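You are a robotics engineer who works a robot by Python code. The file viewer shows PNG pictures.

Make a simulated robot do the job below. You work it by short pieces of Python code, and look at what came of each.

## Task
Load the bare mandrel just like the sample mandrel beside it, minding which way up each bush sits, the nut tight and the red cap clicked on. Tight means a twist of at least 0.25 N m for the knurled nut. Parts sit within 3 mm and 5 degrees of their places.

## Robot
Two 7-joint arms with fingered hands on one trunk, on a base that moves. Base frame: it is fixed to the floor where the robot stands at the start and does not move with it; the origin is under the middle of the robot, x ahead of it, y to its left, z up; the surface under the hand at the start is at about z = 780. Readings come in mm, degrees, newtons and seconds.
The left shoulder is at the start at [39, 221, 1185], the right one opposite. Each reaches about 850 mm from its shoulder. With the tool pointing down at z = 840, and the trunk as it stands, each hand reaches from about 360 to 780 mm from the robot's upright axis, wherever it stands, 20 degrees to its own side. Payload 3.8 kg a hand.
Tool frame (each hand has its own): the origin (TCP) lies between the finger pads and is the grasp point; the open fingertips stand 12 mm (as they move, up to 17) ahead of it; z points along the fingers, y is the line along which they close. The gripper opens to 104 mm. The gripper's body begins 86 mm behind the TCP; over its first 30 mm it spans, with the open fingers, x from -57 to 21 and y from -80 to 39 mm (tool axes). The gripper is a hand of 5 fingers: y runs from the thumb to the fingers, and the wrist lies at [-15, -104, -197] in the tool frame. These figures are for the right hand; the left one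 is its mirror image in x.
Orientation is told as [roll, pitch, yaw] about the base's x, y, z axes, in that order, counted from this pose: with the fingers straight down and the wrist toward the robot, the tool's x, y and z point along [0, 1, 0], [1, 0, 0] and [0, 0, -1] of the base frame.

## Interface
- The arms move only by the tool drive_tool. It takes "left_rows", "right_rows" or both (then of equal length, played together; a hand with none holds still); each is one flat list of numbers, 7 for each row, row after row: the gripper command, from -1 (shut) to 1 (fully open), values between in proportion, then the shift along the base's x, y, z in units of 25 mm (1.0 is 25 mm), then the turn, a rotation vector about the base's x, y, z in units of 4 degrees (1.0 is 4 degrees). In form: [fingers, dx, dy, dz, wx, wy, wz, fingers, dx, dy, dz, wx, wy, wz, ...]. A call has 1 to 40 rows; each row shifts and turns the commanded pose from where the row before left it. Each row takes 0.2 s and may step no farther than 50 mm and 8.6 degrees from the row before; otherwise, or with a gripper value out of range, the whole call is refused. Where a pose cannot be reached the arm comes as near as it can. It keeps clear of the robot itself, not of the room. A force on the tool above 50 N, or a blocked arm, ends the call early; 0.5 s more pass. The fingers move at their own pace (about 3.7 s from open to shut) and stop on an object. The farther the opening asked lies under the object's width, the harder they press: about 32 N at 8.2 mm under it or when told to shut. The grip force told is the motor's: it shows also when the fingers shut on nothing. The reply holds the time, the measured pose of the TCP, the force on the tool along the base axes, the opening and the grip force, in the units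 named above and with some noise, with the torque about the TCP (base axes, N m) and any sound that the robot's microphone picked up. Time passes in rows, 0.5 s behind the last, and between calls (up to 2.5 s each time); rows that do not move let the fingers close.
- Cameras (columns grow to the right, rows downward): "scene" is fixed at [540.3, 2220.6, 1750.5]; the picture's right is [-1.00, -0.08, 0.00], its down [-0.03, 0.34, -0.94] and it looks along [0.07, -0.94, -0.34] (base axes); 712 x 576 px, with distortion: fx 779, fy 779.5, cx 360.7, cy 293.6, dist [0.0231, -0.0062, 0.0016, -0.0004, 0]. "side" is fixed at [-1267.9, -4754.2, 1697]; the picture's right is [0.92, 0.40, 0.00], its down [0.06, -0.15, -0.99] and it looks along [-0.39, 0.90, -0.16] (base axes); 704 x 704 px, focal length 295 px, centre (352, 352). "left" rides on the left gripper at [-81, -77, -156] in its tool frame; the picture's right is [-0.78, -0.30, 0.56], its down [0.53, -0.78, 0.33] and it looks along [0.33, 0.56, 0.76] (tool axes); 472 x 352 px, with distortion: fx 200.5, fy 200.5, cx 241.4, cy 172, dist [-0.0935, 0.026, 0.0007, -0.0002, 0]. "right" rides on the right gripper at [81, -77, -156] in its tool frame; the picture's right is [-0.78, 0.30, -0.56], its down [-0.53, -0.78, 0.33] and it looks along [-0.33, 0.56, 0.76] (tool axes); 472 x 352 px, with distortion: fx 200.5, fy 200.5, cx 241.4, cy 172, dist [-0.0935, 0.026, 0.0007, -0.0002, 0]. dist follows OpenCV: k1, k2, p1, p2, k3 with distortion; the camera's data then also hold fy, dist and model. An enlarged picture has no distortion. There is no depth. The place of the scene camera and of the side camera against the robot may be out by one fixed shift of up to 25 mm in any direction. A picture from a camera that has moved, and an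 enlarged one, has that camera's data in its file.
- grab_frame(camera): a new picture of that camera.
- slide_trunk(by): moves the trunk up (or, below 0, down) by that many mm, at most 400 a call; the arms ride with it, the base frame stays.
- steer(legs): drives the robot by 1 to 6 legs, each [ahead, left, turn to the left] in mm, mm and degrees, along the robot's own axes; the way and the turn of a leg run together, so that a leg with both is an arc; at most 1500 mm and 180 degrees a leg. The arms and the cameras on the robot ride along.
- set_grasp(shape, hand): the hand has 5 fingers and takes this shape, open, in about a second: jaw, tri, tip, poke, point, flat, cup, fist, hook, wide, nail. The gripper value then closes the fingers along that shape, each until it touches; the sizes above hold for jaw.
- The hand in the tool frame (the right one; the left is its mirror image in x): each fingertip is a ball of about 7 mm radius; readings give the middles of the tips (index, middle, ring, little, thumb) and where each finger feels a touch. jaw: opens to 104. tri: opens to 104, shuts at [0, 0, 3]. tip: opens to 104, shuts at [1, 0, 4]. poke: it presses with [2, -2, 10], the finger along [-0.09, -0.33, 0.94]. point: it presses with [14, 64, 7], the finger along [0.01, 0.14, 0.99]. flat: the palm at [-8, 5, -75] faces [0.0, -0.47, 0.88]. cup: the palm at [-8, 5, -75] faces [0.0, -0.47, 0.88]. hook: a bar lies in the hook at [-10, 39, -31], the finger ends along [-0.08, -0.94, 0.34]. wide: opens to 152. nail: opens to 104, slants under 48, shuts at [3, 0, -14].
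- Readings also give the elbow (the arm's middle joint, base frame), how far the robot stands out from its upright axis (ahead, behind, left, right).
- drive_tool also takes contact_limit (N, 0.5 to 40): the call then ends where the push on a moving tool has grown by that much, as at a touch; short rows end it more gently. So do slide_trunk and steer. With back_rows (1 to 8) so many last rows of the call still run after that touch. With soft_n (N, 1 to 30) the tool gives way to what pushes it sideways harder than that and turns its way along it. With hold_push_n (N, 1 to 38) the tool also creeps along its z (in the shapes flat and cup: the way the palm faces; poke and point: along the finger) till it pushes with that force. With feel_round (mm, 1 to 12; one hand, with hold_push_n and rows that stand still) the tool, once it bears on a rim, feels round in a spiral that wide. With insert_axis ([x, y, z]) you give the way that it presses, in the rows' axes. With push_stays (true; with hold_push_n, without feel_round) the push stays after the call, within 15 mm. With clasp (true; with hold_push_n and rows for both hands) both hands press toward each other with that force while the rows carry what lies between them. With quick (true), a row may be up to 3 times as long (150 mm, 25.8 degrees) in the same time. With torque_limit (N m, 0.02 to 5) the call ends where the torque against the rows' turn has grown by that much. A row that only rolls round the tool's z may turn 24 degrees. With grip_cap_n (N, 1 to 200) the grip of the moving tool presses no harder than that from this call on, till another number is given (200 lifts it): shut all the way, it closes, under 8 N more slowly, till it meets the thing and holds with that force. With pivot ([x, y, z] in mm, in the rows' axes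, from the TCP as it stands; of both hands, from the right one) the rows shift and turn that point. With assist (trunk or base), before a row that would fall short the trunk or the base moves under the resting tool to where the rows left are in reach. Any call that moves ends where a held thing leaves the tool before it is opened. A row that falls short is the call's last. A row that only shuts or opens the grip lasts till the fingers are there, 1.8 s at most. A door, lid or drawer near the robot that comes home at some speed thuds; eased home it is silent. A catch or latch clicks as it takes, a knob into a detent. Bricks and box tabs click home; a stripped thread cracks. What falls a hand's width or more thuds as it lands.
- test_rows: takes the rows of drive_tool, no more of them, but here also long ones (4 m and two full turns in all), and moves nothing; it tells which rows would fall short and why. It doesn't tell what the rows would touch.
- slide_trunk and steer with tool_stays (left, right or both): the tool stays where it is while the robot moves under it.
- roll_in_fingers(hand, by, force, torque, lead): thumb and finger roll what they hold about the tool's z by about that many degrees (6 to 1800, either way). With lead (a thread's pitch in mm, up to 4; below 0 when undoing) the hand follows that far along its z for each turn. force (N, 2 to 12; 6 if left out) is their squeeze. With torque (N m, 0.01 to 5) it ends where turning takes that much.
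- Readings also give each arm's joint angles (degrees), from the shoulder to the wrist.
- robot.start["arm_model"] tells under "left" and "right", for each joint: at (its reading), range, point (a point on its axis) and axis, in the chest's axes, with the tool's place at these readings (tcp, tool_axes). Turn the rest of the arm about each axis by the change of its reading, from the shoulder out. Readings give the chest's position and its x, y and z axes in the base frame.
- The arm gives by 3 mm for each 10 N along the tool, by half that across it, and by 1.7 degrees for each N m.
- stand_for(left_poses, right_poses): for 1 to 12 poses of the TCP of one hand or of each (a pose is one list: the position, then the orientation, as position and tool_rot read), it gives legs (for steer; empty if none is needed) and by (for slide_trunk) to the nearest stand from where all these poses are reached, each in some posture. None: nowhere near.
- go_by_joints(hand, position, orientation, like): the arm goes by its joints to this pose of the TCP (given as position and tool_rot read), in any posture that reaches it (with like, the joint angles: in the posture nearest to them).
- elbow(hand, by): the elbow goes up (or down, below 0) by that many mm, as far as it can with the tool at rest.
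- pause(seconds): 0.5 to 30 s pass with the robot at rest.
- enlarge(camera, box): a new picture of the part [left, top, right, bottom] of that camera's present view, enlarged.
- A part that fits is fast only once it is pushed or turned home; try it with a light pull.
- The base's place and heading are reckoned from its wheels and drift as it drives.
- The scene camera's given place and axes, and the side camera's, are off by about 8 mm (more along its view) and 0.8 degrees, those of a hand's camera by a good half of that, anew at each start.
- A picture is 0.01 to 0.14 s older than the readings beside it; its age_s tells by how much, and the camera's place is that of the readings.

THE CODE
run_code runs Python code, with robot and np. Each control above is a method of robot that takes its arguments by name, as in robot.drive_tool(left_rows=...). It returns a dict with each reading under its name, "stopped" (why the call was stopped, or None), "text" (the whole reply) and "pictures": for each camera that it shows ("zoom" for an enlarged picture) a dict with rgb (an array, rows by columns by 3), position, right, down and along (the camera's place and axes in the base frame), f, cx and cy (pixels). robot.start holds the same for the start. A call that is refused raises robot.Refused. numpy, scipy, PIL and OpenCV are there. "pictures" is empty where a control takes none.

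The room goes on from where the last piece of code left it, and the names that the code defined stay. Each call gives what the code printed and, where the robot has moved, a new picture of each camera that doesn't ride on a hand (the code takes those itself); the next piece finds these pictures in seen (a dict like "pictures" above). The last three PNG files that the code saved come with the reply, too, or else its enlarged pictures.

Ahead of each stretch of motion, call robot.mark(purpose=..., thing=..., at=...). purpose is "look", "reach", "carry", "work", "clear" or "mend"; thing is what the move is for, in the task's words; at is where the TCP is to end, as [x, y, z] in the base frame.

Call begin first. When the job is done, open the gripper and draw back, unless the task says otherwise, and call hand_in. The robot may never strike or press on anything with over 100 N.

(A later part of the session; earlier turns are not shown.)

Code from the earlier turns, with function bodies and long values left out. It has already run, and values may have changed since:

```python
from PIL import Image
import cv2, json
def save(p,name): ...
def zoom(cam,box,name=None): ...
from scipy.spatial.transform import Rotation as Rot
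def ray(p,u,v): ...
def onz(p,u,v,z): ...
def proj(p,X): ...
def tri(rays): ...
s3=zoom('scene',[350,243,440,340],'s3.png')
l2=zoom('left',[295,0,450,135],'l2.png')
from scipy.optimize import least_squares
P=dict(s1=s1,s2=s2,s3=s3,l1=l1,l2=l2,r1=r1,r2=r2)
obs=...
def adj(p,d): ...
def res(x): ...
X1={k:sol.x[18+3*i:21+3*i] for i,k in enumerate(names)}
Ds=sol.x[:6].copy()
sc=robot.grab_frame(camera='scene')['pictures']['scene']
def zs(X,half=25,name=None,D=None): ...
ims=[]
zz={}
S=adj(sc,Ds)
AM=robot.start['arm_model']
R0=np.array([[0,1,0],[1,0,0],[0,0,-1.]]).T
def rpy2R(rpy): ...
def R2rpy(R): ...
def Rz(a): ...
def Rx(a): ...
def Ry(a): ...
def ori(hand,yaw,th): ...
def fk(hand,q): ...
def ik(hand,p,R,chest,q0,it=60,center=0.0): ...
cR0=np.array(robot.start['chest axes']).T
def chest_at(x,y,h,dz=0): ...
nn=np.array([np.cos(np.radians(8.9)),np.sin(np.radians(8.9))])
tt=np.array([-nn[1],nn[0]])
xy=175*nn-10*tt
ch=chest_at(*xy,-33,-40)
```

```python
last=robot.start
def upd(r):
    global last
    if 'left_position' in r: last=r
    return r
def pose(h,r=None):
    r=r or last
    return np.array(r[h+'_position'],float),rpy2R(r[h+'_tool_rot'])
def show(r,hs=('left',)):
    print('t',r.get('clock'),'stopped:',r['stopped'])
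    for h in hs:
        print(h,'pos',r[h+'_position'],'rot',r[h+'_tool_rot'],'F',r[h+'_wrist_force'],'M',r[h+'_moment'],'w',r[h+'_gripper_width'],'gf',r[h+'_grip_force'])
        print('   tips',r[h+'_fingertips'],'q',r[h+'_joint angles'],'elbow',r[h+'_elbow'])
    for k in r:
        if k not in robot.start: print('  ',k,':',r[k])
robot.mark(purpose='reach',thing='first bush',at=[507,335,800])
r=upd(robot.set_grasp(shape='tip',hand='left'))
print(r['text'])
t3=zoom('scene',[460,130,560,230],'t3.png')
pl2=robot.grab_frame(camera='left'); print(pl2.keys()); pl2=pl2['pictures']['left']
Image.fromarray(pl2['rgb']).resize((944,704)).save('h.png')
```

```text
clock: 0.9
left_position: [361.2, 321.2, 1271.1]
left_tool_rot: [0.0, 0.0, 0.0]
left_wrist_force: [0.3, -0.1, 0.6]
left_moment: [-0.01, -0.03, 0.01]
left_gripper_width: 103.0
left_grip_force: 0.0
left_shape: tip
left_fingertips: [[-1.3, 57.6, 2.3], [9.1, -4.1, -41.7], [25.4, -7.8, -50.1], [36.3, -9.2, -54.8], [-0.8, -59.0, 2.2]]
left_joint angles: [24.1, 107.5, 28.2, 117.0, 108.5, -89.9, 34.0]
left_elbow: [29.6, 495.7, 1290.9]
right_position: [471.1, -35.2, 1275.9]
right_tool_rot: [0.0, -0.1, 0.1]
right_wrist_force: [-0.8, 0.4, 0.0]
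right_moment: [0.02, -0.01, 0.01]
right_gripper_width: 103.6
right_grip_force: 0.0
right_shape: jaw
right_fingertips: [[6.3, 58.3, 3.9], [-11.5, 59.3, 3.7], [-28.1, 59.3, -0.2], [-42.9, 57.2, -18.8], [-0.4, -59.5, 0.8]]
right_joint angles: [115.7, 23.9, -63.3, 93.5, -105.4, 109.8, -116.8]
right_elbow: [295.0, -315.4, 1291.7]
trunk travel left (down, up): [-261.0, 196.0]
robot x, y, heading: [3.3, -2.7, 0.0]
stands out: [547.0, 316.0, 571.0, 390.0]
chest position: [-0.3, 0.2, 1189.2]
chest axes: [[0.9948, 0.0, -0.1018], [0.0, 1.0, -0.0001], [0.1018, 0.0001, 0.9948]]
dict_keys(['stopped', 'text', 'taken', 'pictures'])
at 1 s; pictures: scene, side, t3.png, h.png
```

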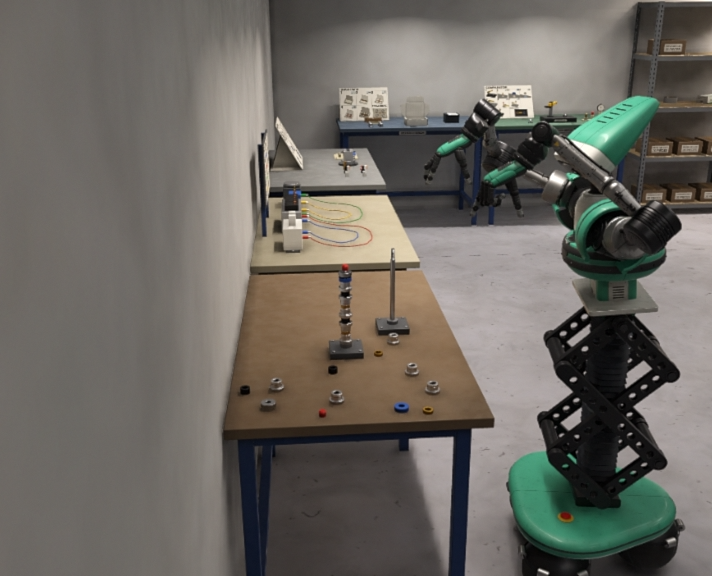

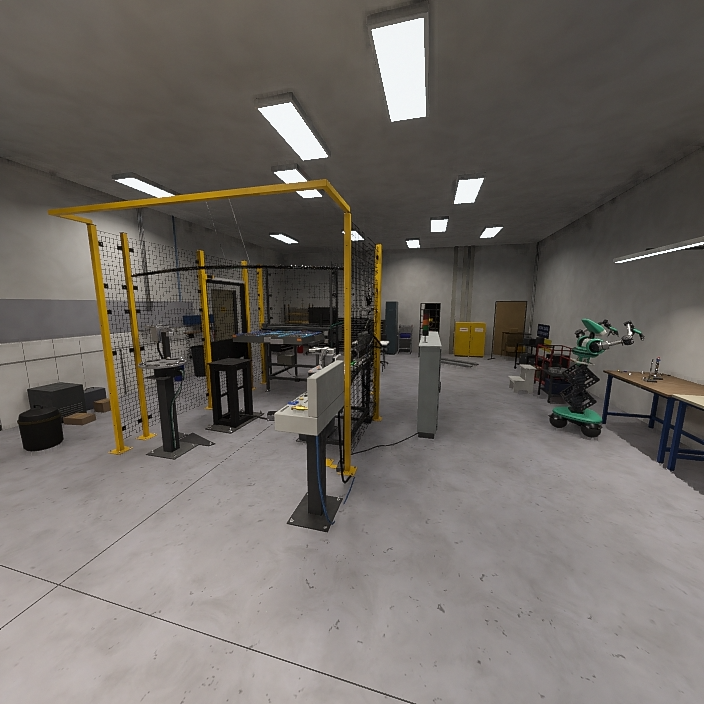

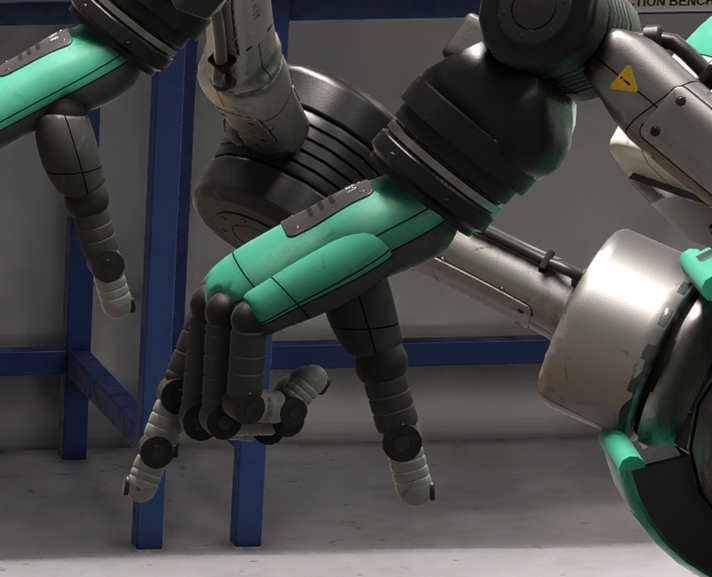

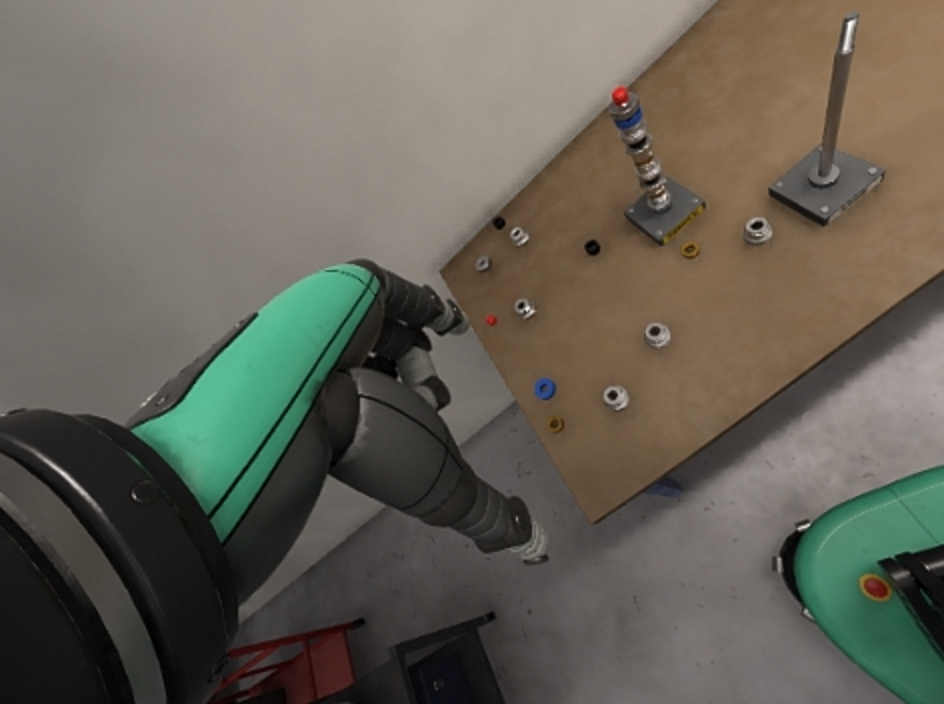

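```python
from scipy.spatial.transform import Slerp
G={'left':1.0,'right':1.0}
def gv(w): return float(np.clip(w/52.-1,-1,1))
def mkpath(p0,R0_,wps,blend=0.45,rmax=70):
    # wps: list of (p,R); returns dense poses with rounded corners
    Pp=[np.array(p0,float)]+[np.array(w[0],float) for w in wps]; Rs=[R0_]+[w[1] for w in wps]
    def lerp(A,B,s):
        return (A[0]+(B[0]-A[0])*s, Rot.from_rotvec(Rot.from_matrix(B[1]@A[1].T).as_rotvec()*s).as_matrix()@A[1])
    K=list(zip(Pp,Rs)); out=[K[0]]; cur=K[0]
    for i in range(1,len(K)):
        if i<len(K)-1:
            la=np.linalg.norm(Pp[i]-Pp[i-1])+1e-6; lb=np.linalg.norm(Pp[i+1]-Pp[i])+1e-6
            A=lerp(K[i],K[i-1],min(blend,rmax/la)); B=lerp(K[i],K[i+1],min(blend,rmax/lb))
            out+=[lerp(cur,A,s) for s in np.linspace(0,1,20)[1:]]
            out+=[lerp(lerp(A,K[i],s),lerp(K[i],B,s),s) for s in np.linspace(0,1,20)[1:]]; cur=B
        else: out+=[lerp(cur,K[i],s) for s in np.linspace(0,1,20)[1:]]
    return out
def plen(D,step,astep):
    d=[max(np.linalg.norm(b[0]-a[0])/step,np.degrees(Rot.from_matrix(b[1]@a[1].T).magnitude())/astep)+1e-9 for a,b in zip(D[:-1],D[1:])]
    return np.r_[0,np.cumsum(d)]
def prof(n):
    v=np.ones(n)
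    for i,w in enumerate((0.35,0.7)):
        if i<n: v[i]=min(v[i],w)
    for i,w in enumerate((0.25,0.55,0.85)):
        if i<n: v[-1-i]=min(v[-1-i],w)
    return v
def nrows(L):
    n=1
    while prof(n).sum()<L: n+=1
    return n
def mkrows(h,wps,g=None,step=42,astep=8,n=None,start=None,**kw):
    p,R=start or pose(h); D=mkpath(p,R,wps,**kw); s=plen(D,step,astep)
    n=max(n or 1,nrows(s[-1])); v=prof(n); ss=np.clip(np.r_[0,np.cumsum(v)]/v.sum()*s[-1],0,s[-1])
    Ps=np.stack([np.interp(ss,s,[d[0][k] for d in D]) for k in range(3)],1); Rs=Slerp(s,Rot.from_matrix([d[1] for d in D]))(ss)
    rows=[]
    for i in range(n):
        gi=G[h] if g is None else (g(i,n) if callable(g) else g)
        rows.append([gi,*((Ps[i+1]-Ps[i])/25),*(np.degrees((Rs[i+1]*Rs[i].inv()).as_rotvec())/4)])
    return np.array(rows)
def flat(rows): return [float(x) for x in np.array(rows).ravel()]
def test(**hr): return robot.test_rows(**{h+'_rows':flat(r) for h,r in hr.items()})['text']
def drive(left=None,right=None,**kw):
    a={}
    for h,r in(('left',left),('right',right)):
        if r is not None: a[h+'_rows']=flat(r)
    res_=upd(robot.drive_tool(**a,**kw))
    for h,r in(('left',left),('right',right)):
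        if r is not None: G[h]=float(np.array(r).reshape(-1,7)[-1,0])
    return res_
RL=ori('left',0,35)
tgt=np.r_[X1['B3'][:2],845]+[0,2,0]
rows=mkrows('left',[(tgt,RL)],g=gv(56))
print(len(rows),test(left=rows))
# also test the later way to the mandrel
rows2=np.vstack([rows,mkrows('left',[(np.array([560,100,1090.]),RL),(np.array([632,-96,1090.]),RL),(np.array([632,-96,835.]),RL)],start=(tgt,RL),step=60)])
print(len(rows2),test(left=rows2))
```

```text
14 every row is in reach
left fingertips at the last pose, as now bent (base frame): [[566.0, 334.0, 844.0], [504.0, 368.0, 876.0], [500.0, 386.0, 873.0], [499.0, 398.0, 871.0], [449.0, 336.0, 845.0]]
30 every row is in reach
left fingertips at the last pose, as now bent (base frame): [[691.0, -99.0, 835.0], [629.0, -65.0, 866.0], [625.0, -47.0, 863.0], [624.0, -36.0, 861.0], [574.0, -98.0, 835.0]]
at 1 s; pictures: scene, side
```

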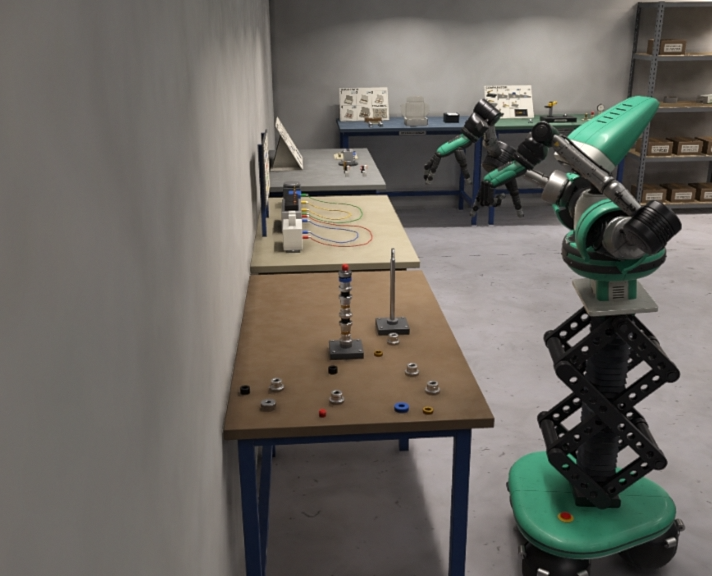

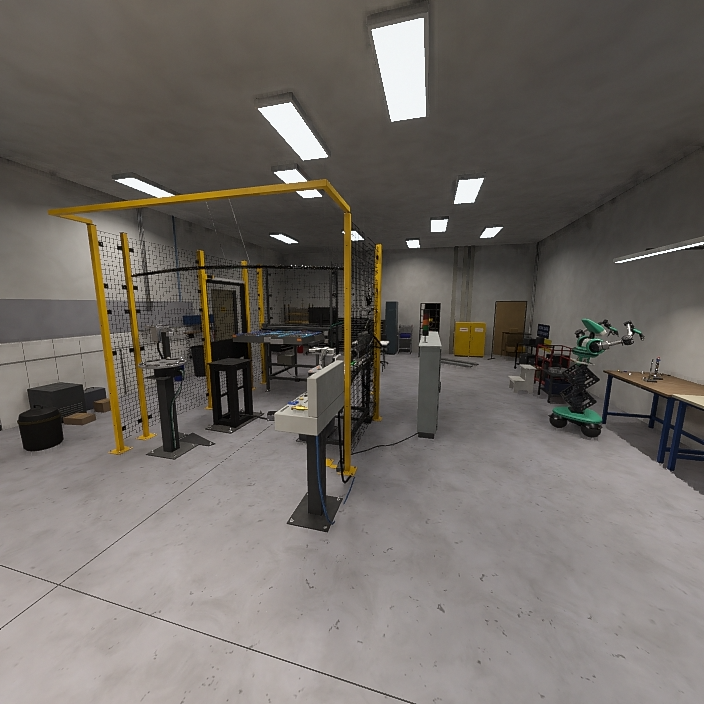

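```python
RWAIT=(np.array([500,-280,1020.]),ori('right',0,80))
rr=mkrows('right',[RWAIT],g=gv(70),n=len(rows))
rows=mkrows('left',[(tgt,RL)],g=gv(56),n=len(rr))
tx=test(left=rows,right=rr); print(tx)
if tx.startswith('every') or 'short' not in tx:
    robot.mark(purpose='reach',thing='first bush',at=[507,337,800])
    r=drive(left=rows,right=rr); show(r,('left','right')); print(r['chest position'],r['chest axes'],r['pictures'].keys())
    def grab(c): return robot.grab_frame(camera=c)['pictures'][c]
    pl3=grab('left'); pr3=grab('right'); r3=r
    Image.fromarray(pl3['rgb']).resize((944,704),Image.BICUBIC).save('a.png'); Image.fromarray(pr3['rgb']).resize((944,704),Image.BICUBIC).save('b.png')
```

```text
every row is in reach
left fingertips at the last pose, as now bent (base frame): [[566.0, 334.0, 844.0], [504.0, 368.0, 876.0], [500.0, 386.0, 873.0], [499.0, 398.0, 871.0], [449.0, 336.0, 845.0]]
right fingertips at the last pose, as now bent (base frame): [[558.0, -275.0, 1026.0], [559.0, -277.0, 1009.0], [559.0, -284.0, 993.0], [557.0, -306.0, 982.0], [441.0, -278.0, 1020.0]]
t 4.6 stopped: None
left pos [507.3, 335.3, 845.4] rot [-35.0, 0.2, -0.2] F [0.4, -0.1, 0.6] M [0.0, 0.0, -0.01] w 56.8 gf 0.0
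   tips [[-1.3, 34.6, 4.2], [9.3, -4.6, -47.2], [24.7, -7.5, -54.6], [36.1, -7.9, -61.9], [-0.6, -35.6, 3.9]] q [8.6, 41.0, 7.8, 92.0, 75.0, -63.6, 1.8] elbow [80.8, 417.5, 969.2]
right pos [501.0, -278.9, 1019.3] rot [80.3, 0.2, -0.1] F [0.2, 0.4, -0.3] M [0.01, 0.02, 0.0] w 72.4 gf 0.0
   tips [[6.2, 41.7, 3.9], [-10.8, 42.2, 3.8], [-26.9, 43.1, 0.2], [-41.8, 46.0, -12.8], [-0.5, -43.1, 3.0]] q [4.9, 56.4, 3.9, 95.8, -47.9, 51.5, -172.3] elbow [67.3, -466.3, 1024.4]
   left joints allow a turn about the tool's z of : [90.0, -160.0]
   right joints allow a turn about the tool's z of : [130.0, 0.0]
[-0.6, -0.9, 1189.5] [[0.9947, -0.0001, -0.1027], [0.0001, 1.0, 0.0], [0.1027, 0.0, 0.9947]] dict_keys([])
at 5 s; pictures: scene, side, a.png, b.png
```

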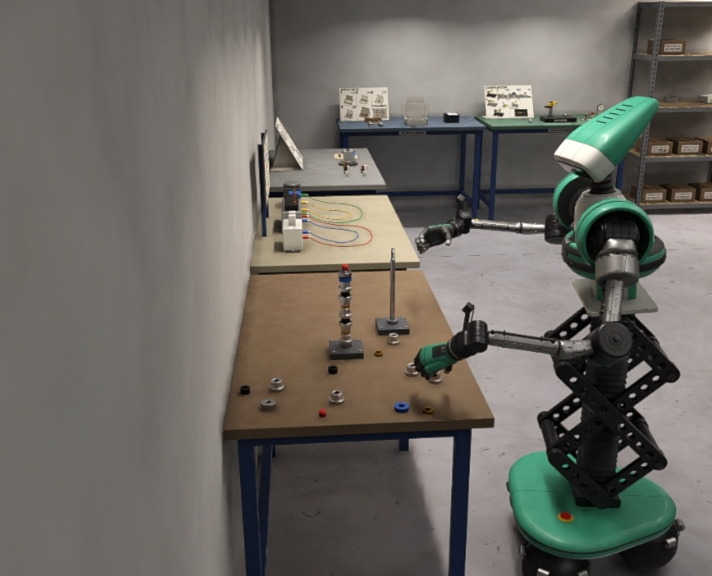

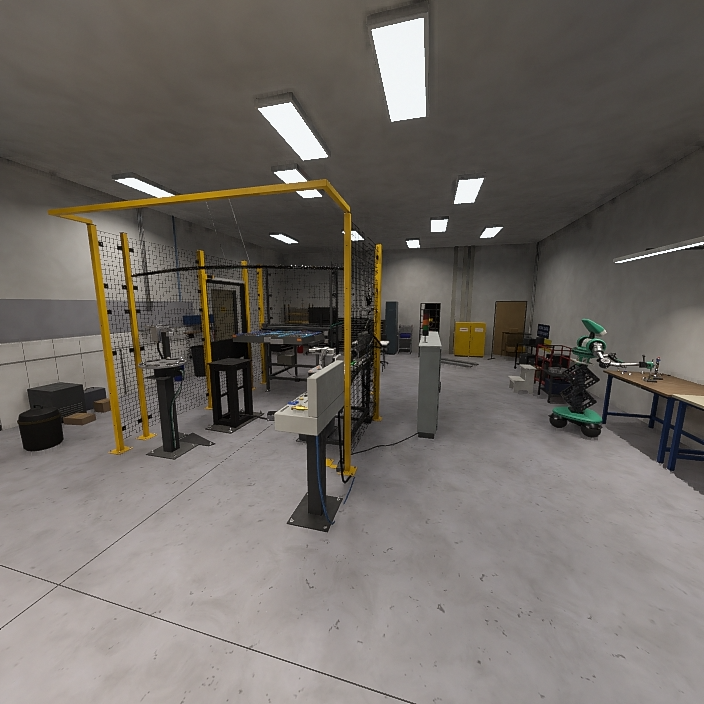

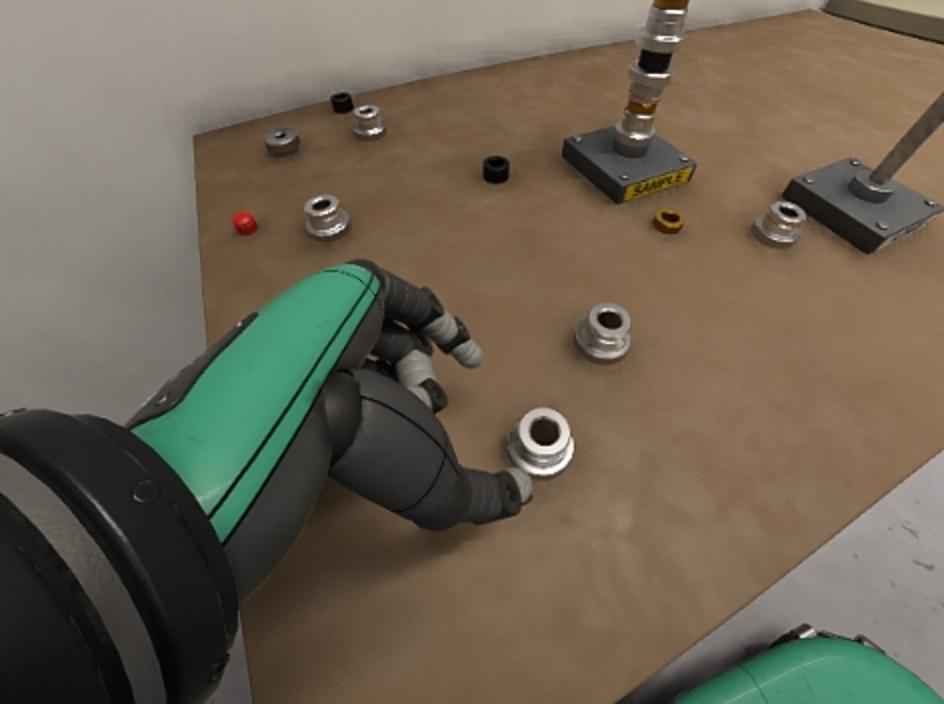

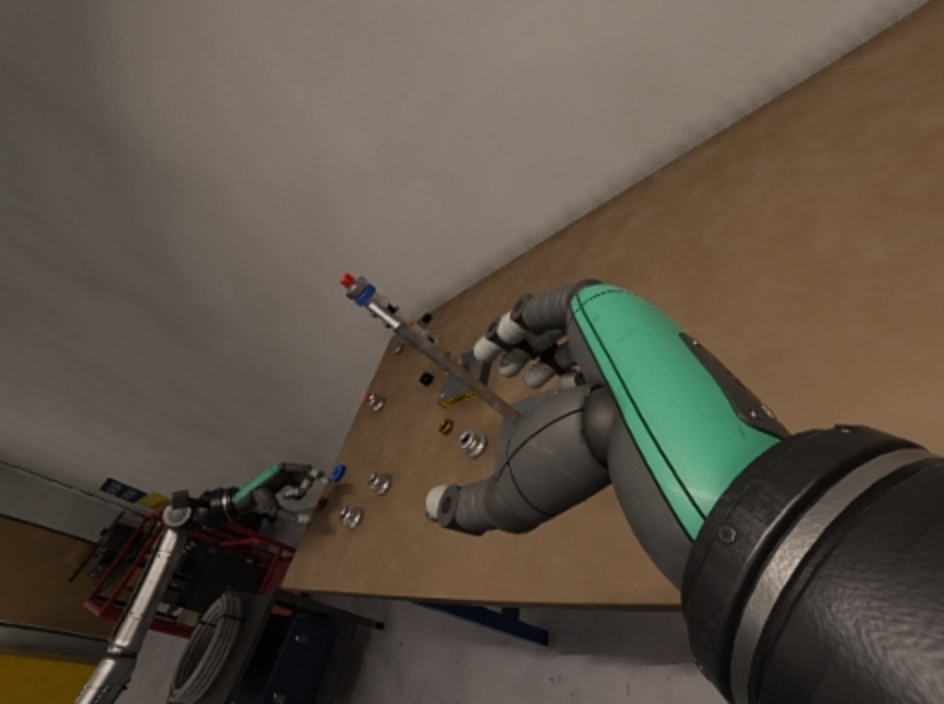

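```python
def zat(cam,full,X,half=20,name=None):
    u,v=proj(full,X); H,W=full['rgb'].shape[:2]; hw=half*W/H
    u=np.clip(u,hw,W-hw); v=np.clip(v,half,H-half)
    return zoom(cam,[int(round(u-hw)),int(round(v-half)),int(round(u+hw)),int(round(v+half))],name)
def mosaic(ps,name,cols=3):
    ims=[np.asarray(p['rgb'] if isinstance(p,dict) else p)[:351,:472] for p in ps]
    ims=[np.pad(i,((0,400-i.shape[0]),(0,500-i.shape[1]),(0,0))) for i in ims]
    while len(ims)%cols: ims.append(np.zeros_like(ims[0]))
    Image.fromarray(np.vstack([np.hstack(ims[i:i+cols]) for i in range(0,len(ims),cols)]).astype(np.uint8)).save(name)
p,R=pose('left'); tips=np.array(last['left_fingertips'])@R.T+p
A=[zat('left',pl3,X,hf) for X,hf in((X1['B3'],28),(tips[0],20),(tips[4],20),(X1['B2'],25),((X1['B1']+X1['scrB'])/2,36),(X1['G1'],25))]
mosaic(A,'a.png')
B=[zat('left',pl3,X,hf) for X,hf in((X1['K1'],25),((X1['B4']+X1['cap'])/2,28),((X1['B5']+X1['nut'])/2,28))]
pR,RR=pose('right'); tipsR=np.array(last['right_fingertips'])@RR.T+pR
B+=[zat('right',pr3,X,hf) for X,hf in((X1['tip'],25),((X1['B1']+X1['K1'])/2,30),((X1['B3']+tipsR[4]*6)/7,32))]
mosaic(B,'b.png')
print(proj(A[1],tips[0]),proj(A[2],tips[4]))
```

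```text
[236.29 177.44] [234.77 174.2 ]
at 5 s; pictures: a.png, b.png
```

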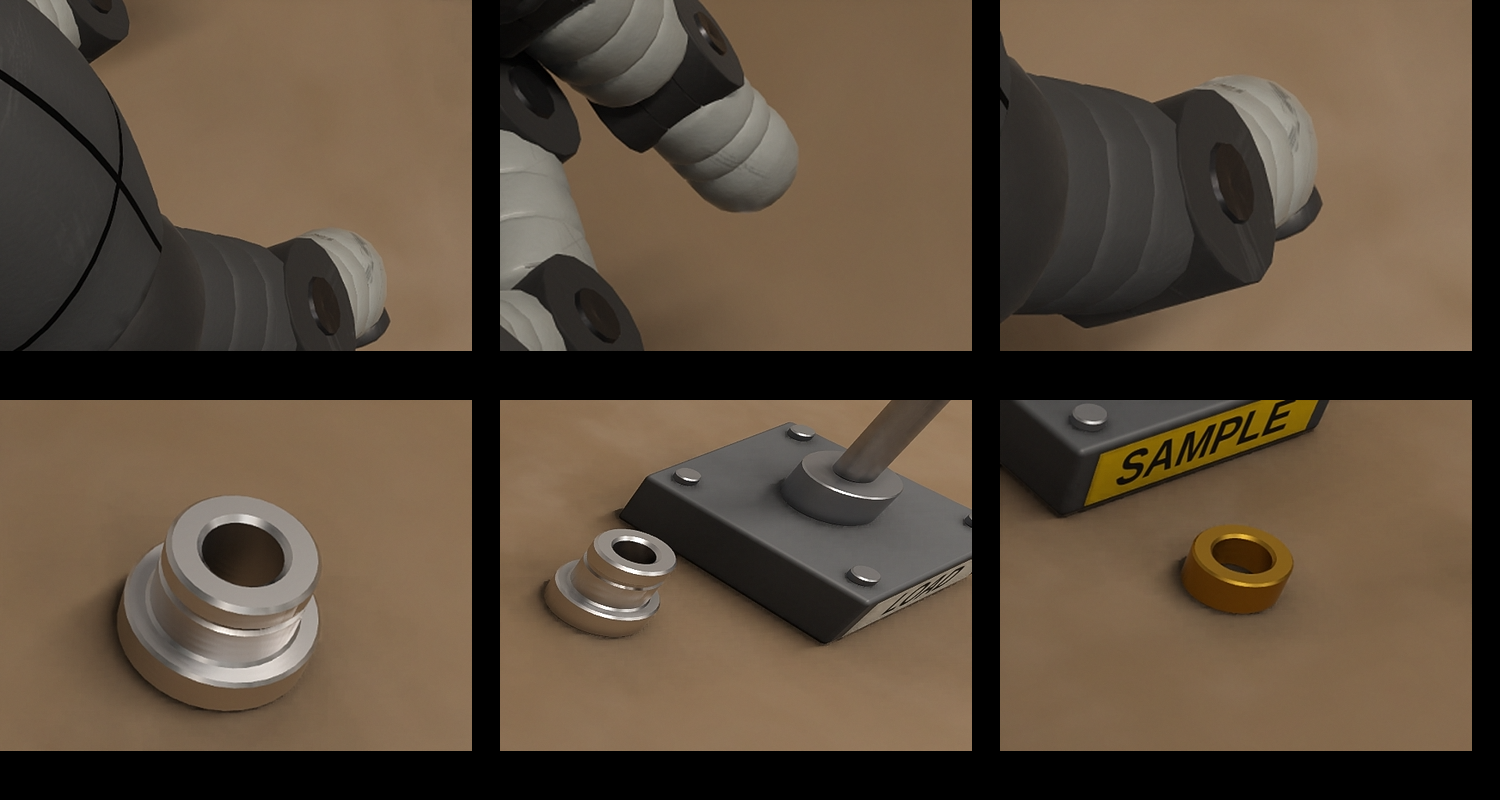

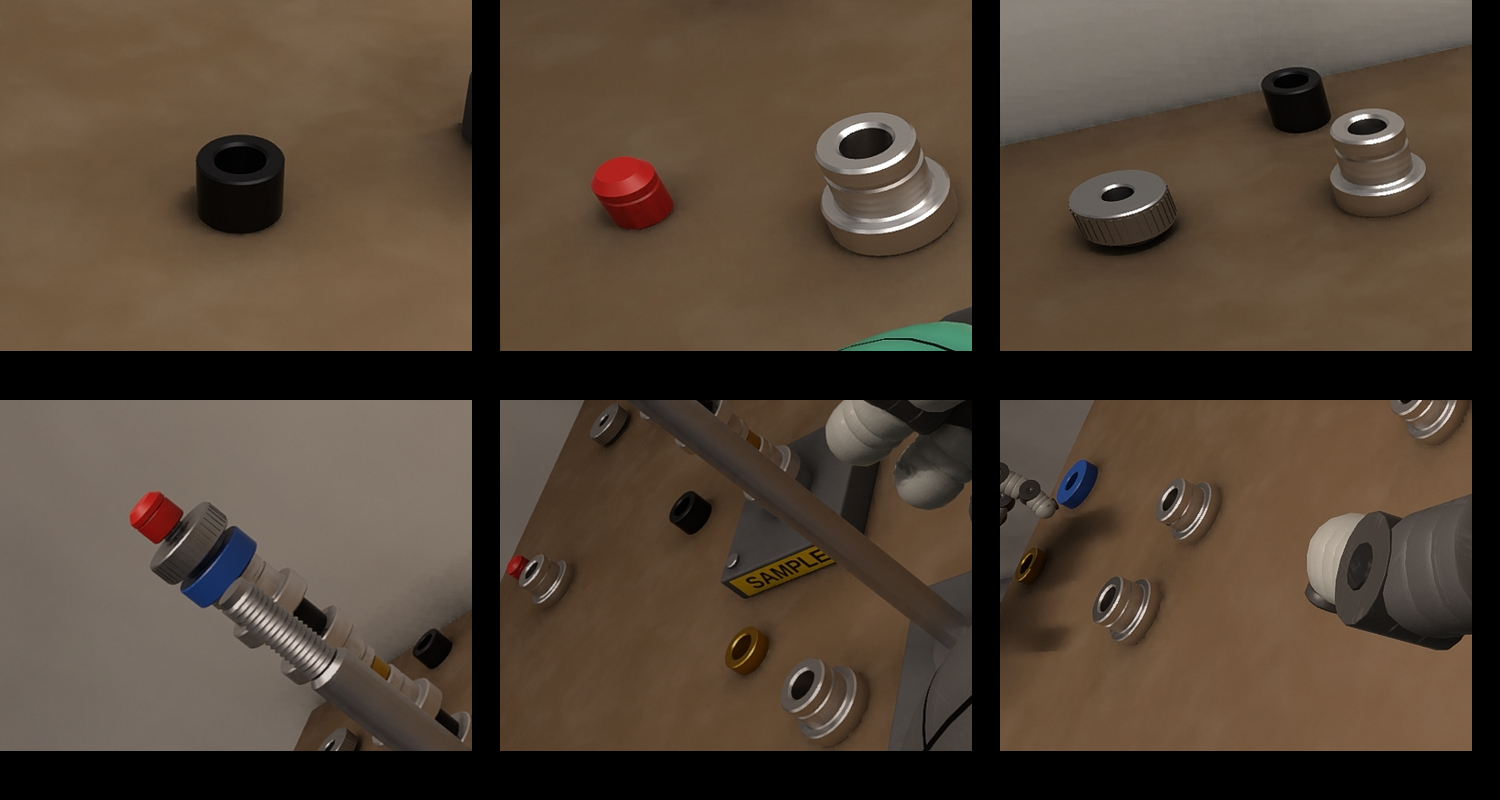

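```python
print(X1['B3'],proj(pl3,X1['B3']),proj(A[0],X1['B3']),{k:v for k,v in A[0].items() if k!='rgb'})
print({k:v for k,v in A[2].items() if k!='rgb'})
q1=zat('left',pl3,X1['B3'],28); q2=zat('left',pl3,X1['B3'],40); q3=grab('left')
print(proj(q1,X1['B3']),proj(q2,X1['B3']))
mosaic([q1,q2,q3],'a.png')
```

```text
[507.15 335.54 804.63] [241.24 224.68] [234.91 170.09] {'position': array([ 429.8,  356.6, 1019.7]), 'right': array([-0.3 , -0.95, -0.01]), 'down': array([-0.78,  0.25, -0.58]), 'along': array([ 0.55, -0.16, -0.82]), 'f': 1225.0, 'cx': 235.3, 'cy': -152.9, 'age_s': 0.039}
{'position': array([ 429.8,  356.6, 1019.7]), 'right': array([-0.3 , -0.95, -0.01]), 'down': array([-0.78,  0.25, -0.58]), 'along': array([ 0.55, -0.16, -0.82]), 'f': 1684.4, 'cx': 110.0, 'cy': -448.4, 'age_s': 0.039}
[234.91 170.09] [235.03 169.66]
at 5 s; pictures: a.png
```

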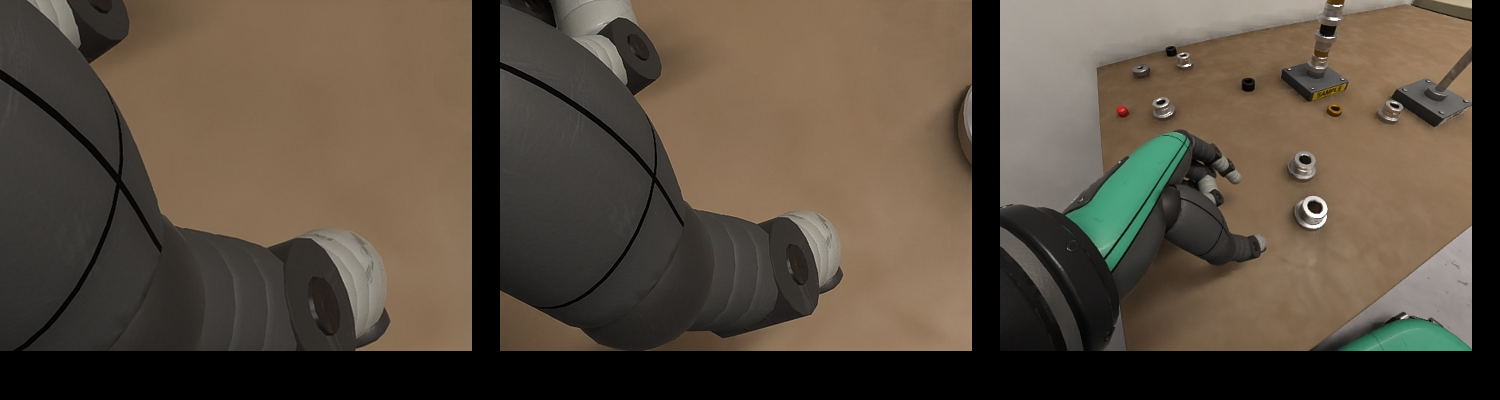

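```python
pl4=grab('left'); Xb=onz(pl4,314,208,804.6); print(Xb)
q1=zat('left',pl4,Xb,28)
sc2=grab('scene')
q2=zoom('scene',[225,320,455,430],'b.png')
mosaic([q1,pl4],'a.png',2)
```

```text
[499.88 248.37 804.6 ]
at 5 s; pictures: b.png, a.png
```

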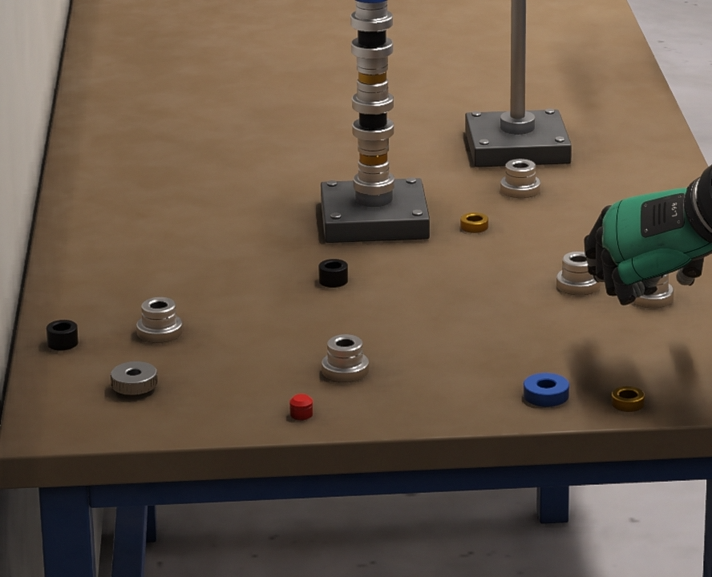

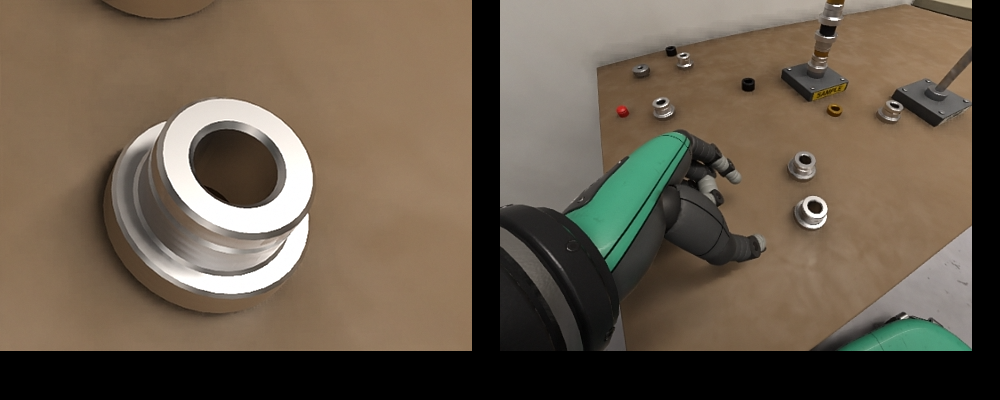

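```python
def meta(p): return {k:v for k,v in p.items() if k!='rgb'}
OB=[]  # (name, cam, poseid, pic, u, v, sigma)
for k,v in obs.items():
    for c,u,w in v: OB.append((k if k!='B3' else 'B3old',c[0],c[0]+'0',meta(P[c]),u,w,0.9))
def add(cam,pid,pic,sig=1.5,**pts):
    for k,(u,v) in pts.items(): OB.append((k,cam,pid,meta(pic),u,v,sig))
add('l','l1',q1,B3=(237.5,164.5)); add('l','l1',A[3],B2=(243,151)); add('l','l1',A[4],B1=(134,151),scrA=(188,75),scrB=(365,173),collar=(353,75))
add('l','l1',A[5],G1=(243,151)); add('l','l1',B[0],K1=(240,157)); add('l','l1',B[1],B4=(366,140),cap=(122,168)); add('l','l1',B[2],B5=(367,124),nut=(117.5,191.5),K2=(291,79))
add('r','r1',B[3],4,tip=(236,196)); add('r','r1',B[3],stop=(141,103),K2=(424,242))
add('r','r1',B[4],B1=(302,283),G1=(241,247),K1=(183,107),B4=(31,169),nut=(104,20)); add('r','r1',B[5],B2=(170,98),B3=(107,198),Blue=(73,82),G2=(26,164),li1=(46,107))
add('s','s0',s3,collar=(339.5,454)); add('l','l0',l2,collar=(335.5,225))
add('l','l1',A[1],5,li1=(245,160)); add('l','l1',A[2],8,lt1=(245,150))
add('r','r1',B[4],5,ri1=(358,33)); add('r','r1',B[5],6,rt1=(347,160))
FIX={'li1':tips[0],'lt1':tips[4],'ri1':tipsR[0],'rt1':tipsR[4]}
def adjc(p,d):  # correction in the camera's own axes
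    M=np.array([p['right'],p['down'],p['along']]).T
    return adj(p,np.r_[M@d[:3],M@d[3:]])
X=dict(X1); X['B3old']=X1['B3']; X['B3']=Xb; X['collar']=np.array([632,-96,812.]); X.update(FIX)
CD={'s':np.zeros(6),'l':np.zeros(6),'r':np.zeros(6)}
def bundle(verbose=True):
    nm=sorted({o[0] for o in OB}); pid=sorted({o[2] for o in OB if o[1]!='s'})
    def un(x):
        return {c:x[6*i:6*i+6] for i,c in enumerate('slr')},{k:x[18+6*i:24+6*i] for i,k in enumerate(pid)},{k:x[18+6*len(pid)+3*i:][:3] for i,k in enumerate(nm)}
    def f(x):
        C,Pn,Xs=un(x); r=[]
        for k,c,pi,pic,u,v,s in OB:
            r+=list((proj(adjc(pic,C[c]+(Pn[pi] if c!='s' else 0)),Xs[k])-[u,v])/s)
        r+=list(C['s']/[16,16,16,.6,.6,.6])+list(C['l']/[3,3,3,.45,.45,.45])+list(C['r']/[3,3,3,.45,.45,.45])
        for k in pid: r+=list(Pn[k]/[.6,.6,.6,.1,.1,.1])
        for k in FIX:
            if k in Xs: r+=list((Xs[k]-FIX[k])/0.6)
        zb=np.array([Xs[k][2] for k in('B1','B2','B3','B3old','B4','B5')]); r+=list((zb-zb.mean())/0.2)
        r+=[(Xs['G1'][2]-Xs['G2'][2])/.2,(Xs['K1'][2]-Xs['K2'][2])/.2]+list((Xs['tip'][:2]-Xs['collar'][:2])/0.3)
        return np.array(r)
    s=least_squares(f,np.concatenate([CD[c] for c in 'slr']+[np.zeros(6*len(pid))]+[X[k] for k in nm]),loss='soft_l1',max_nfev=30)
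    C,Pn,Xs=un(s.x); CD.update(C); X.update(Xs)
    if verbose:
        print('cost',s.cost,len(s.fun)); print(C); print(Pn)
        for k in nm: print(k,Xs[k])
        for i,o in enumerate(OB):
            if np.linalg.norm(s.fun[2*i:2*i+2])>2: print('res',o[0],o[2],s.fun[2*i:2*i+2])
bundle(); print(FIX)
```

```text
cost 23.24752803653619 234
{'s': array([ 1.35,  3.69, -5.41, -0.21, -0.3 ,  0.25]), 'l': array([-0.14,  1.62,  0.59, -0.27, -0.13, -0.24]), 'r': array([ 3.72, -3.54, -8.49,  0.15,  0.01, -0.04])}
{'l0': array([ 0.31,  0.03, -0.11,  0.02,  0.03,  0.03]), 'l1': array([-0.31,  0.02,  0.14, -0.04, -0.04, -0.04]), 'r0': array([ 0.1 , -0.06,  0.13, -0.02,  0.07, -0.01]), 'r1': array([-0.01, -0.03, -0.27,  0.03, -0.07,  0.01])}
B1 [626.47  15.44 807.56]
B2 [564.43 228.93 807.6 ]
B3 [497.89 250.15 807.61]
B3old [506.94 336.03 807.61]
B4 [758.29 408.57 807.63]
B5 [929.   348.54 807.59]
Blue [586.57 439.87 792.05]
G1 [666.76 107.23 790.23]
G2 [518.87 449.66 790.24]
K1 [788.38 235.76 797.33]
K2 [1009.21  375.28  797.35]
cap [785.78 485.49 795.73]
collar [634.29 -96.67 814.38]
li1 [541.87 331.71 842.3 ]
lt1 [471.68 332.57 842.69]
nut [931.36 451.5  796.1 ]
ri1 [ 542.5  -273.86 1024.67]
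rt1 [ 458.13 -275.81 1018.74]
scrA [666.32 -51.26 804.59]
scrB [589.71 -64.07 804.58]
scrC [ 602.14 -140.7   804.7 ]
stop [ 764.45   96.87 1057.22]
tip [ 634.36  -96.65 1050.99]
res K1 l0 [-1.86  1.52]
{'li1': array([541.88, 331.71, 842.58]), 'lt1': array([471.68, 332.7 , 842.67]), 'ri1': array([ 542.73, -274.08, 1024.61]), 'rt1': array([ 457.9 , -275.95, 1018.45])}
at 5 s; pictures: none, as the robot has not moved
```

```python
import inspect
def bundle(verbose=True):
    nm=sorted({o[0] for o in OB}); pid=sorted({o[2] for o in OB if o[1]!='s'})
    def un(x):
        return {c:x[6*i:6*i+6] for i,c in enumerate('slr')},{k:x[18+6*i:24+6*i] for i,k in enumerate(pid)},{k:x[18+6*len(pid)+3*i:][:3] for i,k in enumerate(nm)}
    def f(x):
        C,Pn,Xs=un(x); r=[]
        for k,c,pi,pic,u,v,s in OB:
            r+=list((proj(adjc(pic,C[c]+(Pn[pi] if c!='s' else 0)),Xs[k])-[u,v])/s)
        r+=list(C['s']/[16,16,20,.8,.8,.8])+list(C['l']/[4.5,4.5,8,.45,.45,.45])+list(C['r']/[4.5,4.5,8,.45,.45,.45])
        for k in pid: r+=list(Pn[k]/[.6,.6,.6,.1,.1,.1])
        for k in FIX:
            if k in Xs: r+=list((Xs[k]-FIX[k])/0.6)
        zb=np.array([Xs[k][2] for k in('B1','B2','B3','B3old','B4','B5')]); r+=list((zb-zb.mean())/0.2)
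        r+=[(Xs['G1'][2]-Xs['G2'][2])/.2,(Xs['K1'][2]-Xs['K2'][2])/.2]+list((Xs['tip'][:2]-Xs['collar'][:2])/0.3)
        return np.array(r)
    s=least_squares(f,np.concatenate([CD[c] for c in 'slr']+[np.zeros(6*len(pid))]+[X[k] for k in nm]),loss='soft_l1',f_scale=2,max_nfev=30)
    C,Pn,Xs=un(s.x); CD.update(C); X.update(Xs)
    if verbose:
        print('cost',s.cost,len(s.fun)); print(C)
        print('; '.join(f'{k} {Xs[k].round(1)}' for k in nm))
        for i,o in enumerate(OB):
            if np.linalg.norm(s.fun[2*i:2*i+2])>2.5: print('res',o[0],o[2],s.fun[2*i:2*i+2])
bundle()
PC={'left':np.array([-1,-0.4,4.3]),'right':np.array([1,-0.4,4.3])}
def tcp_for(h,c,R): return np.array(c,float)-R@PC[h]
def pinch(h,r=None):
    p,R=pose(h,r); return p+R@PC[h]
c=np.r_[X['B3'][:2],X['B3'][2]-7.5]
T=tcp_for('left',c,RL)
robot.mark(purpose='reach',thing='first bush',at=T.tolist())
rows=mkrows('left',[(T+[0,8,28],RL),(T,RL)],g=gv(48),step=25)
r=drive(left=rows); show(r); print(T,pinch('left')-c)
def circ(img,pic,c,rad,axis=(0,0,1),col=(0,255,0)):
    a=np.array(axis,float); a/=np.linalg.norm(a); e1=np.cross(a,[0.3,0.9,0.1]); e1/=np.linalg.norm(e1); e2=np.cross(a,e1)
    t=np.linspace(0,2*np.pi,48)[:,None]; uv=proj(pic,np.array(c)+rad*(np.cos(t)*e1+np.sin(t)*e2))
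    for u,v in uv: cv2.circle(img,(int(round(u)),int(round(v))),1,col,-1)
f=grab('left'); z=zat('left',f,X['B3'],36); im=np.ascontiguousarray(z['rgb']).copy(); zc=adjc(z,CD['l'])
circ(im,zc,X['B3'],9); circ(im,zc,X['B3']-[0,0,1],15); circ(im,zc,pinch('left')+[0,0,7.5],9,col=(255,0,0))
Image.fromarray(im).resize((944,704),Image.BICUBIC).save('a.png')
```

```text
cost 23.011029967919043 234
{'s': array([ 1.33,  3.23, -7.27, -0.22, -0.3 ,  0.26]), 'l': array([-0.19,  1.75,  0.37, -0.26, -0.13, -0.23]), 'r': array([ 3.77, -3.75, -9.41,  0.13,  0.03, -0.05])}
B1 [626.4  15.3 807.5]; B2 [564.4 228.9 807.5]; B3 [497.8 250.2 807.6]; B3old [506.8 336.1 807.6]; B4 [758.4 408.6 807.6]; B5 [929.3 348.5 807.5]; Blue [586.5 440.  792. ]; G1 [666.8 107.1 790.2]; G2 [518.8 449.8 790.2]; K1 [788.5 235.6 797.2]; K2 [1009.6  375.2  797.3]; cap [785.9 485.6 795.7]; collar [634.2 -96.8 814.3]; li1 [541.8 331.7 842.3]; lt1 [471.6 332.6 842.7]; nut [931.6 451.5 796. ]; ri1 [ 542.5 -273.9 1024.7]; rt1 [ 458.2 -275.8 1018.8]; scrA [666.3 -51.5 804.5]; scrB [589.6 -64.3 804.5]; scrC [ 602.1 -141.   804.6]; stop [ 764.5   96.8 1057.4]; tip [ 634.3  -96.8 1051.1]
t 6.9 stopped: None
left pos [497.0, 254.4, 803.9] rot [-34.8, -0.1, 0.3] F [-0.5, 0.0, -0.9] M [-0.03, -0.01, -0.03] w 47.4 gf 0.0
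   tips [[-0.6, 30.5, 3.8], [9.3, -4.6, -47.2], [24.7, -7.5, -54.6], [36.1, -7.9, -61.9], [0.6, -31.6, 3.9]] q [4.3, 34.7, 0.8, 99.3, 64.0, -55.6, 9.3] elbow [57.9, 385.5, 945.5]
   left joints allow a turn about the tool's z of : [110.0, -190.0]
[498.18 253.44 803.  ] [-1.16  0.97  0.88]
at 7 s; pictures: scene, side, a.png
```

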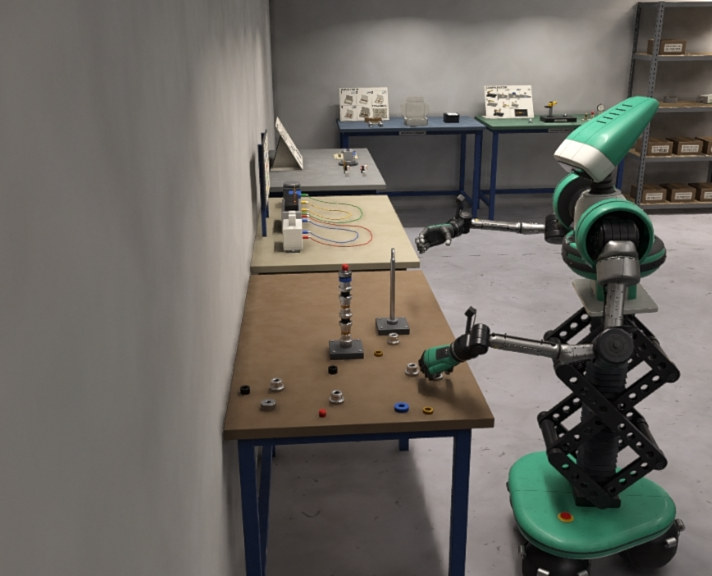

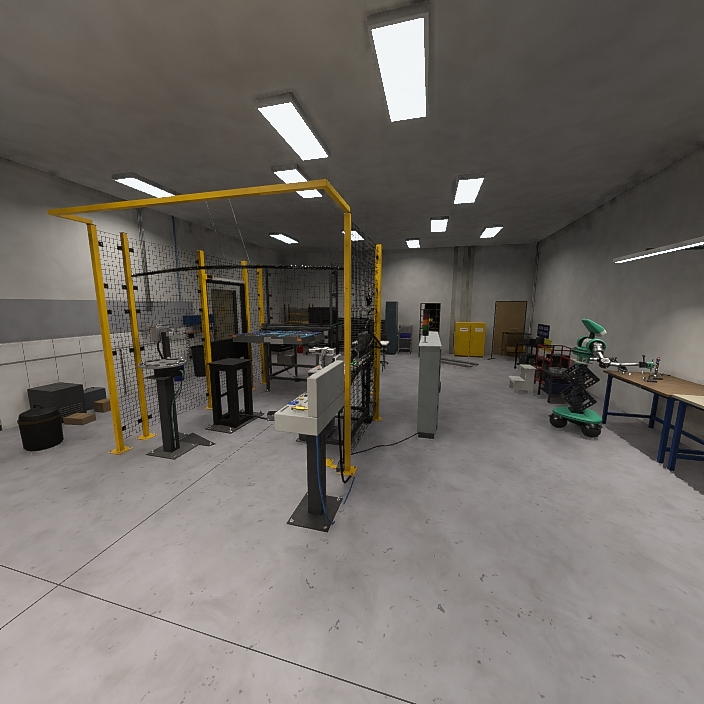

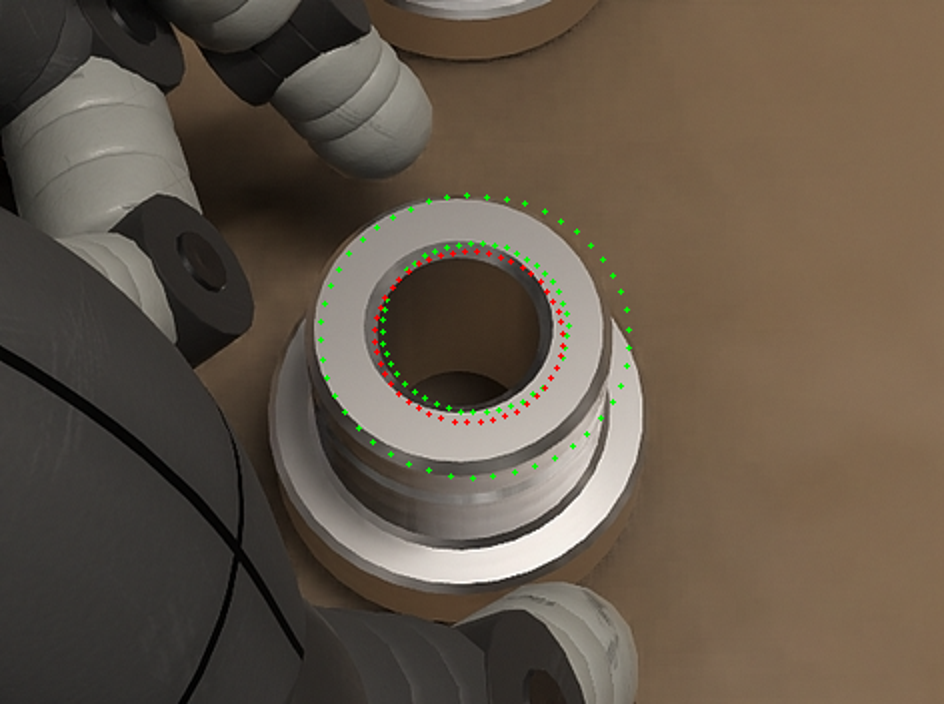

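```python
add('l','l2',z,B3=(229.3,162.8))
r=drive(left=[[gv(34),1.2/25,0.4/25,-0.4/25,0,0,0],[-1,0,0,0,0,0,0]],grip_cap_n=15); show(r); print(r['text'][:900])
f=grab('left'); z=zat('left',f,X['B3'],36); im=np.ascontiguousarray(z['rgb']).copy(); zc=adjc(z,CD['l'])
circ(im,zc,pinch('left')+[0,0,7.5],9,col=(255,0,0))
Image.fromarray(im).resize((944,704),Image.BICUBIC).save('a.png')
```

```text
t 8.7 stopped: None
left pos [498.4, 255.2, 802.4] rot [-34.7, -0.4, 0.4] F [0.1, 0.9, -0.1] M [0.02, -0.04, 0.03] w 25.7 gf 15.0
   tips [[-1.0, 19.0, 4.4], [9.1, -2.9, -52.6], [24.8, -7.8, -60.4], [34.9, -8.2, -65.5], [-0.3, -18.5, 2.6]] q [4.7, 34.7, 0.6, 98.7, 64.2, -55.6, 9.0] elbow [65.4, 390.1, 945.5]
   left_touch : [[-0.7, 15.4, 3.8], None, None, None, [-1.9, -13.8, 2.8]]
   left joints allow a turn about the tool's z of : [110.0, -180.0]
clock: 8.7
left_position: [498.4, 255.2, 802.4]
left_tool_rot: [-34.7, -0.4, 0.4]
left_wrist_force: [0.1, 0.9, -0.1]
left_moment: [0.02, -0.04, 0.03]
left_gripper_width: 25.7
left_grip_force: 15.0
left_shape: tip
left_fingertips: [[-1.0, 19.0, 4.4], [9.1, -2.9, -52.6], [24.8, -7.8, -60.4], [34.9, -8.2, -65.5], [-0.3, -18.5, 2.6]]
left_touch: [[-0.7, 15.4, 3.8], -, -, -, [-1.9, -13.8, 2.8]]
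left_joint angles: [4.7, 34.7, 0.6, 98.7, 64.2, -55.6, 9.0]
left_elbow: [65.4, 390.1, 945.5]
right_position: [501.1, -278.5, 1019.1]
right_tool_rot: [80.1, 0.1, -0.1]
right_wrist_force: [-1.1, 0.6, -0.1]
right_moment: [0.0, 0.04, 0.0]
right_gripper_width: 72.4
right_grip_force: 0.0
right_shape: jaw
right_fingertips: [[6.2, 41.7, 3.9], [-10.8, 42.2, 3.8], [-26.9, 43.1, 0.2], [-41.8, 46.0, -12.8], [-0.5, -43.1, 3.0]]
right_joint angles: [4.9, 56.5, 3.8, 95.8, -47.9, 51.4, -172.4]
right_elbow: [67.3, -466
at 9 s; pictures: scene, side, a.png
```

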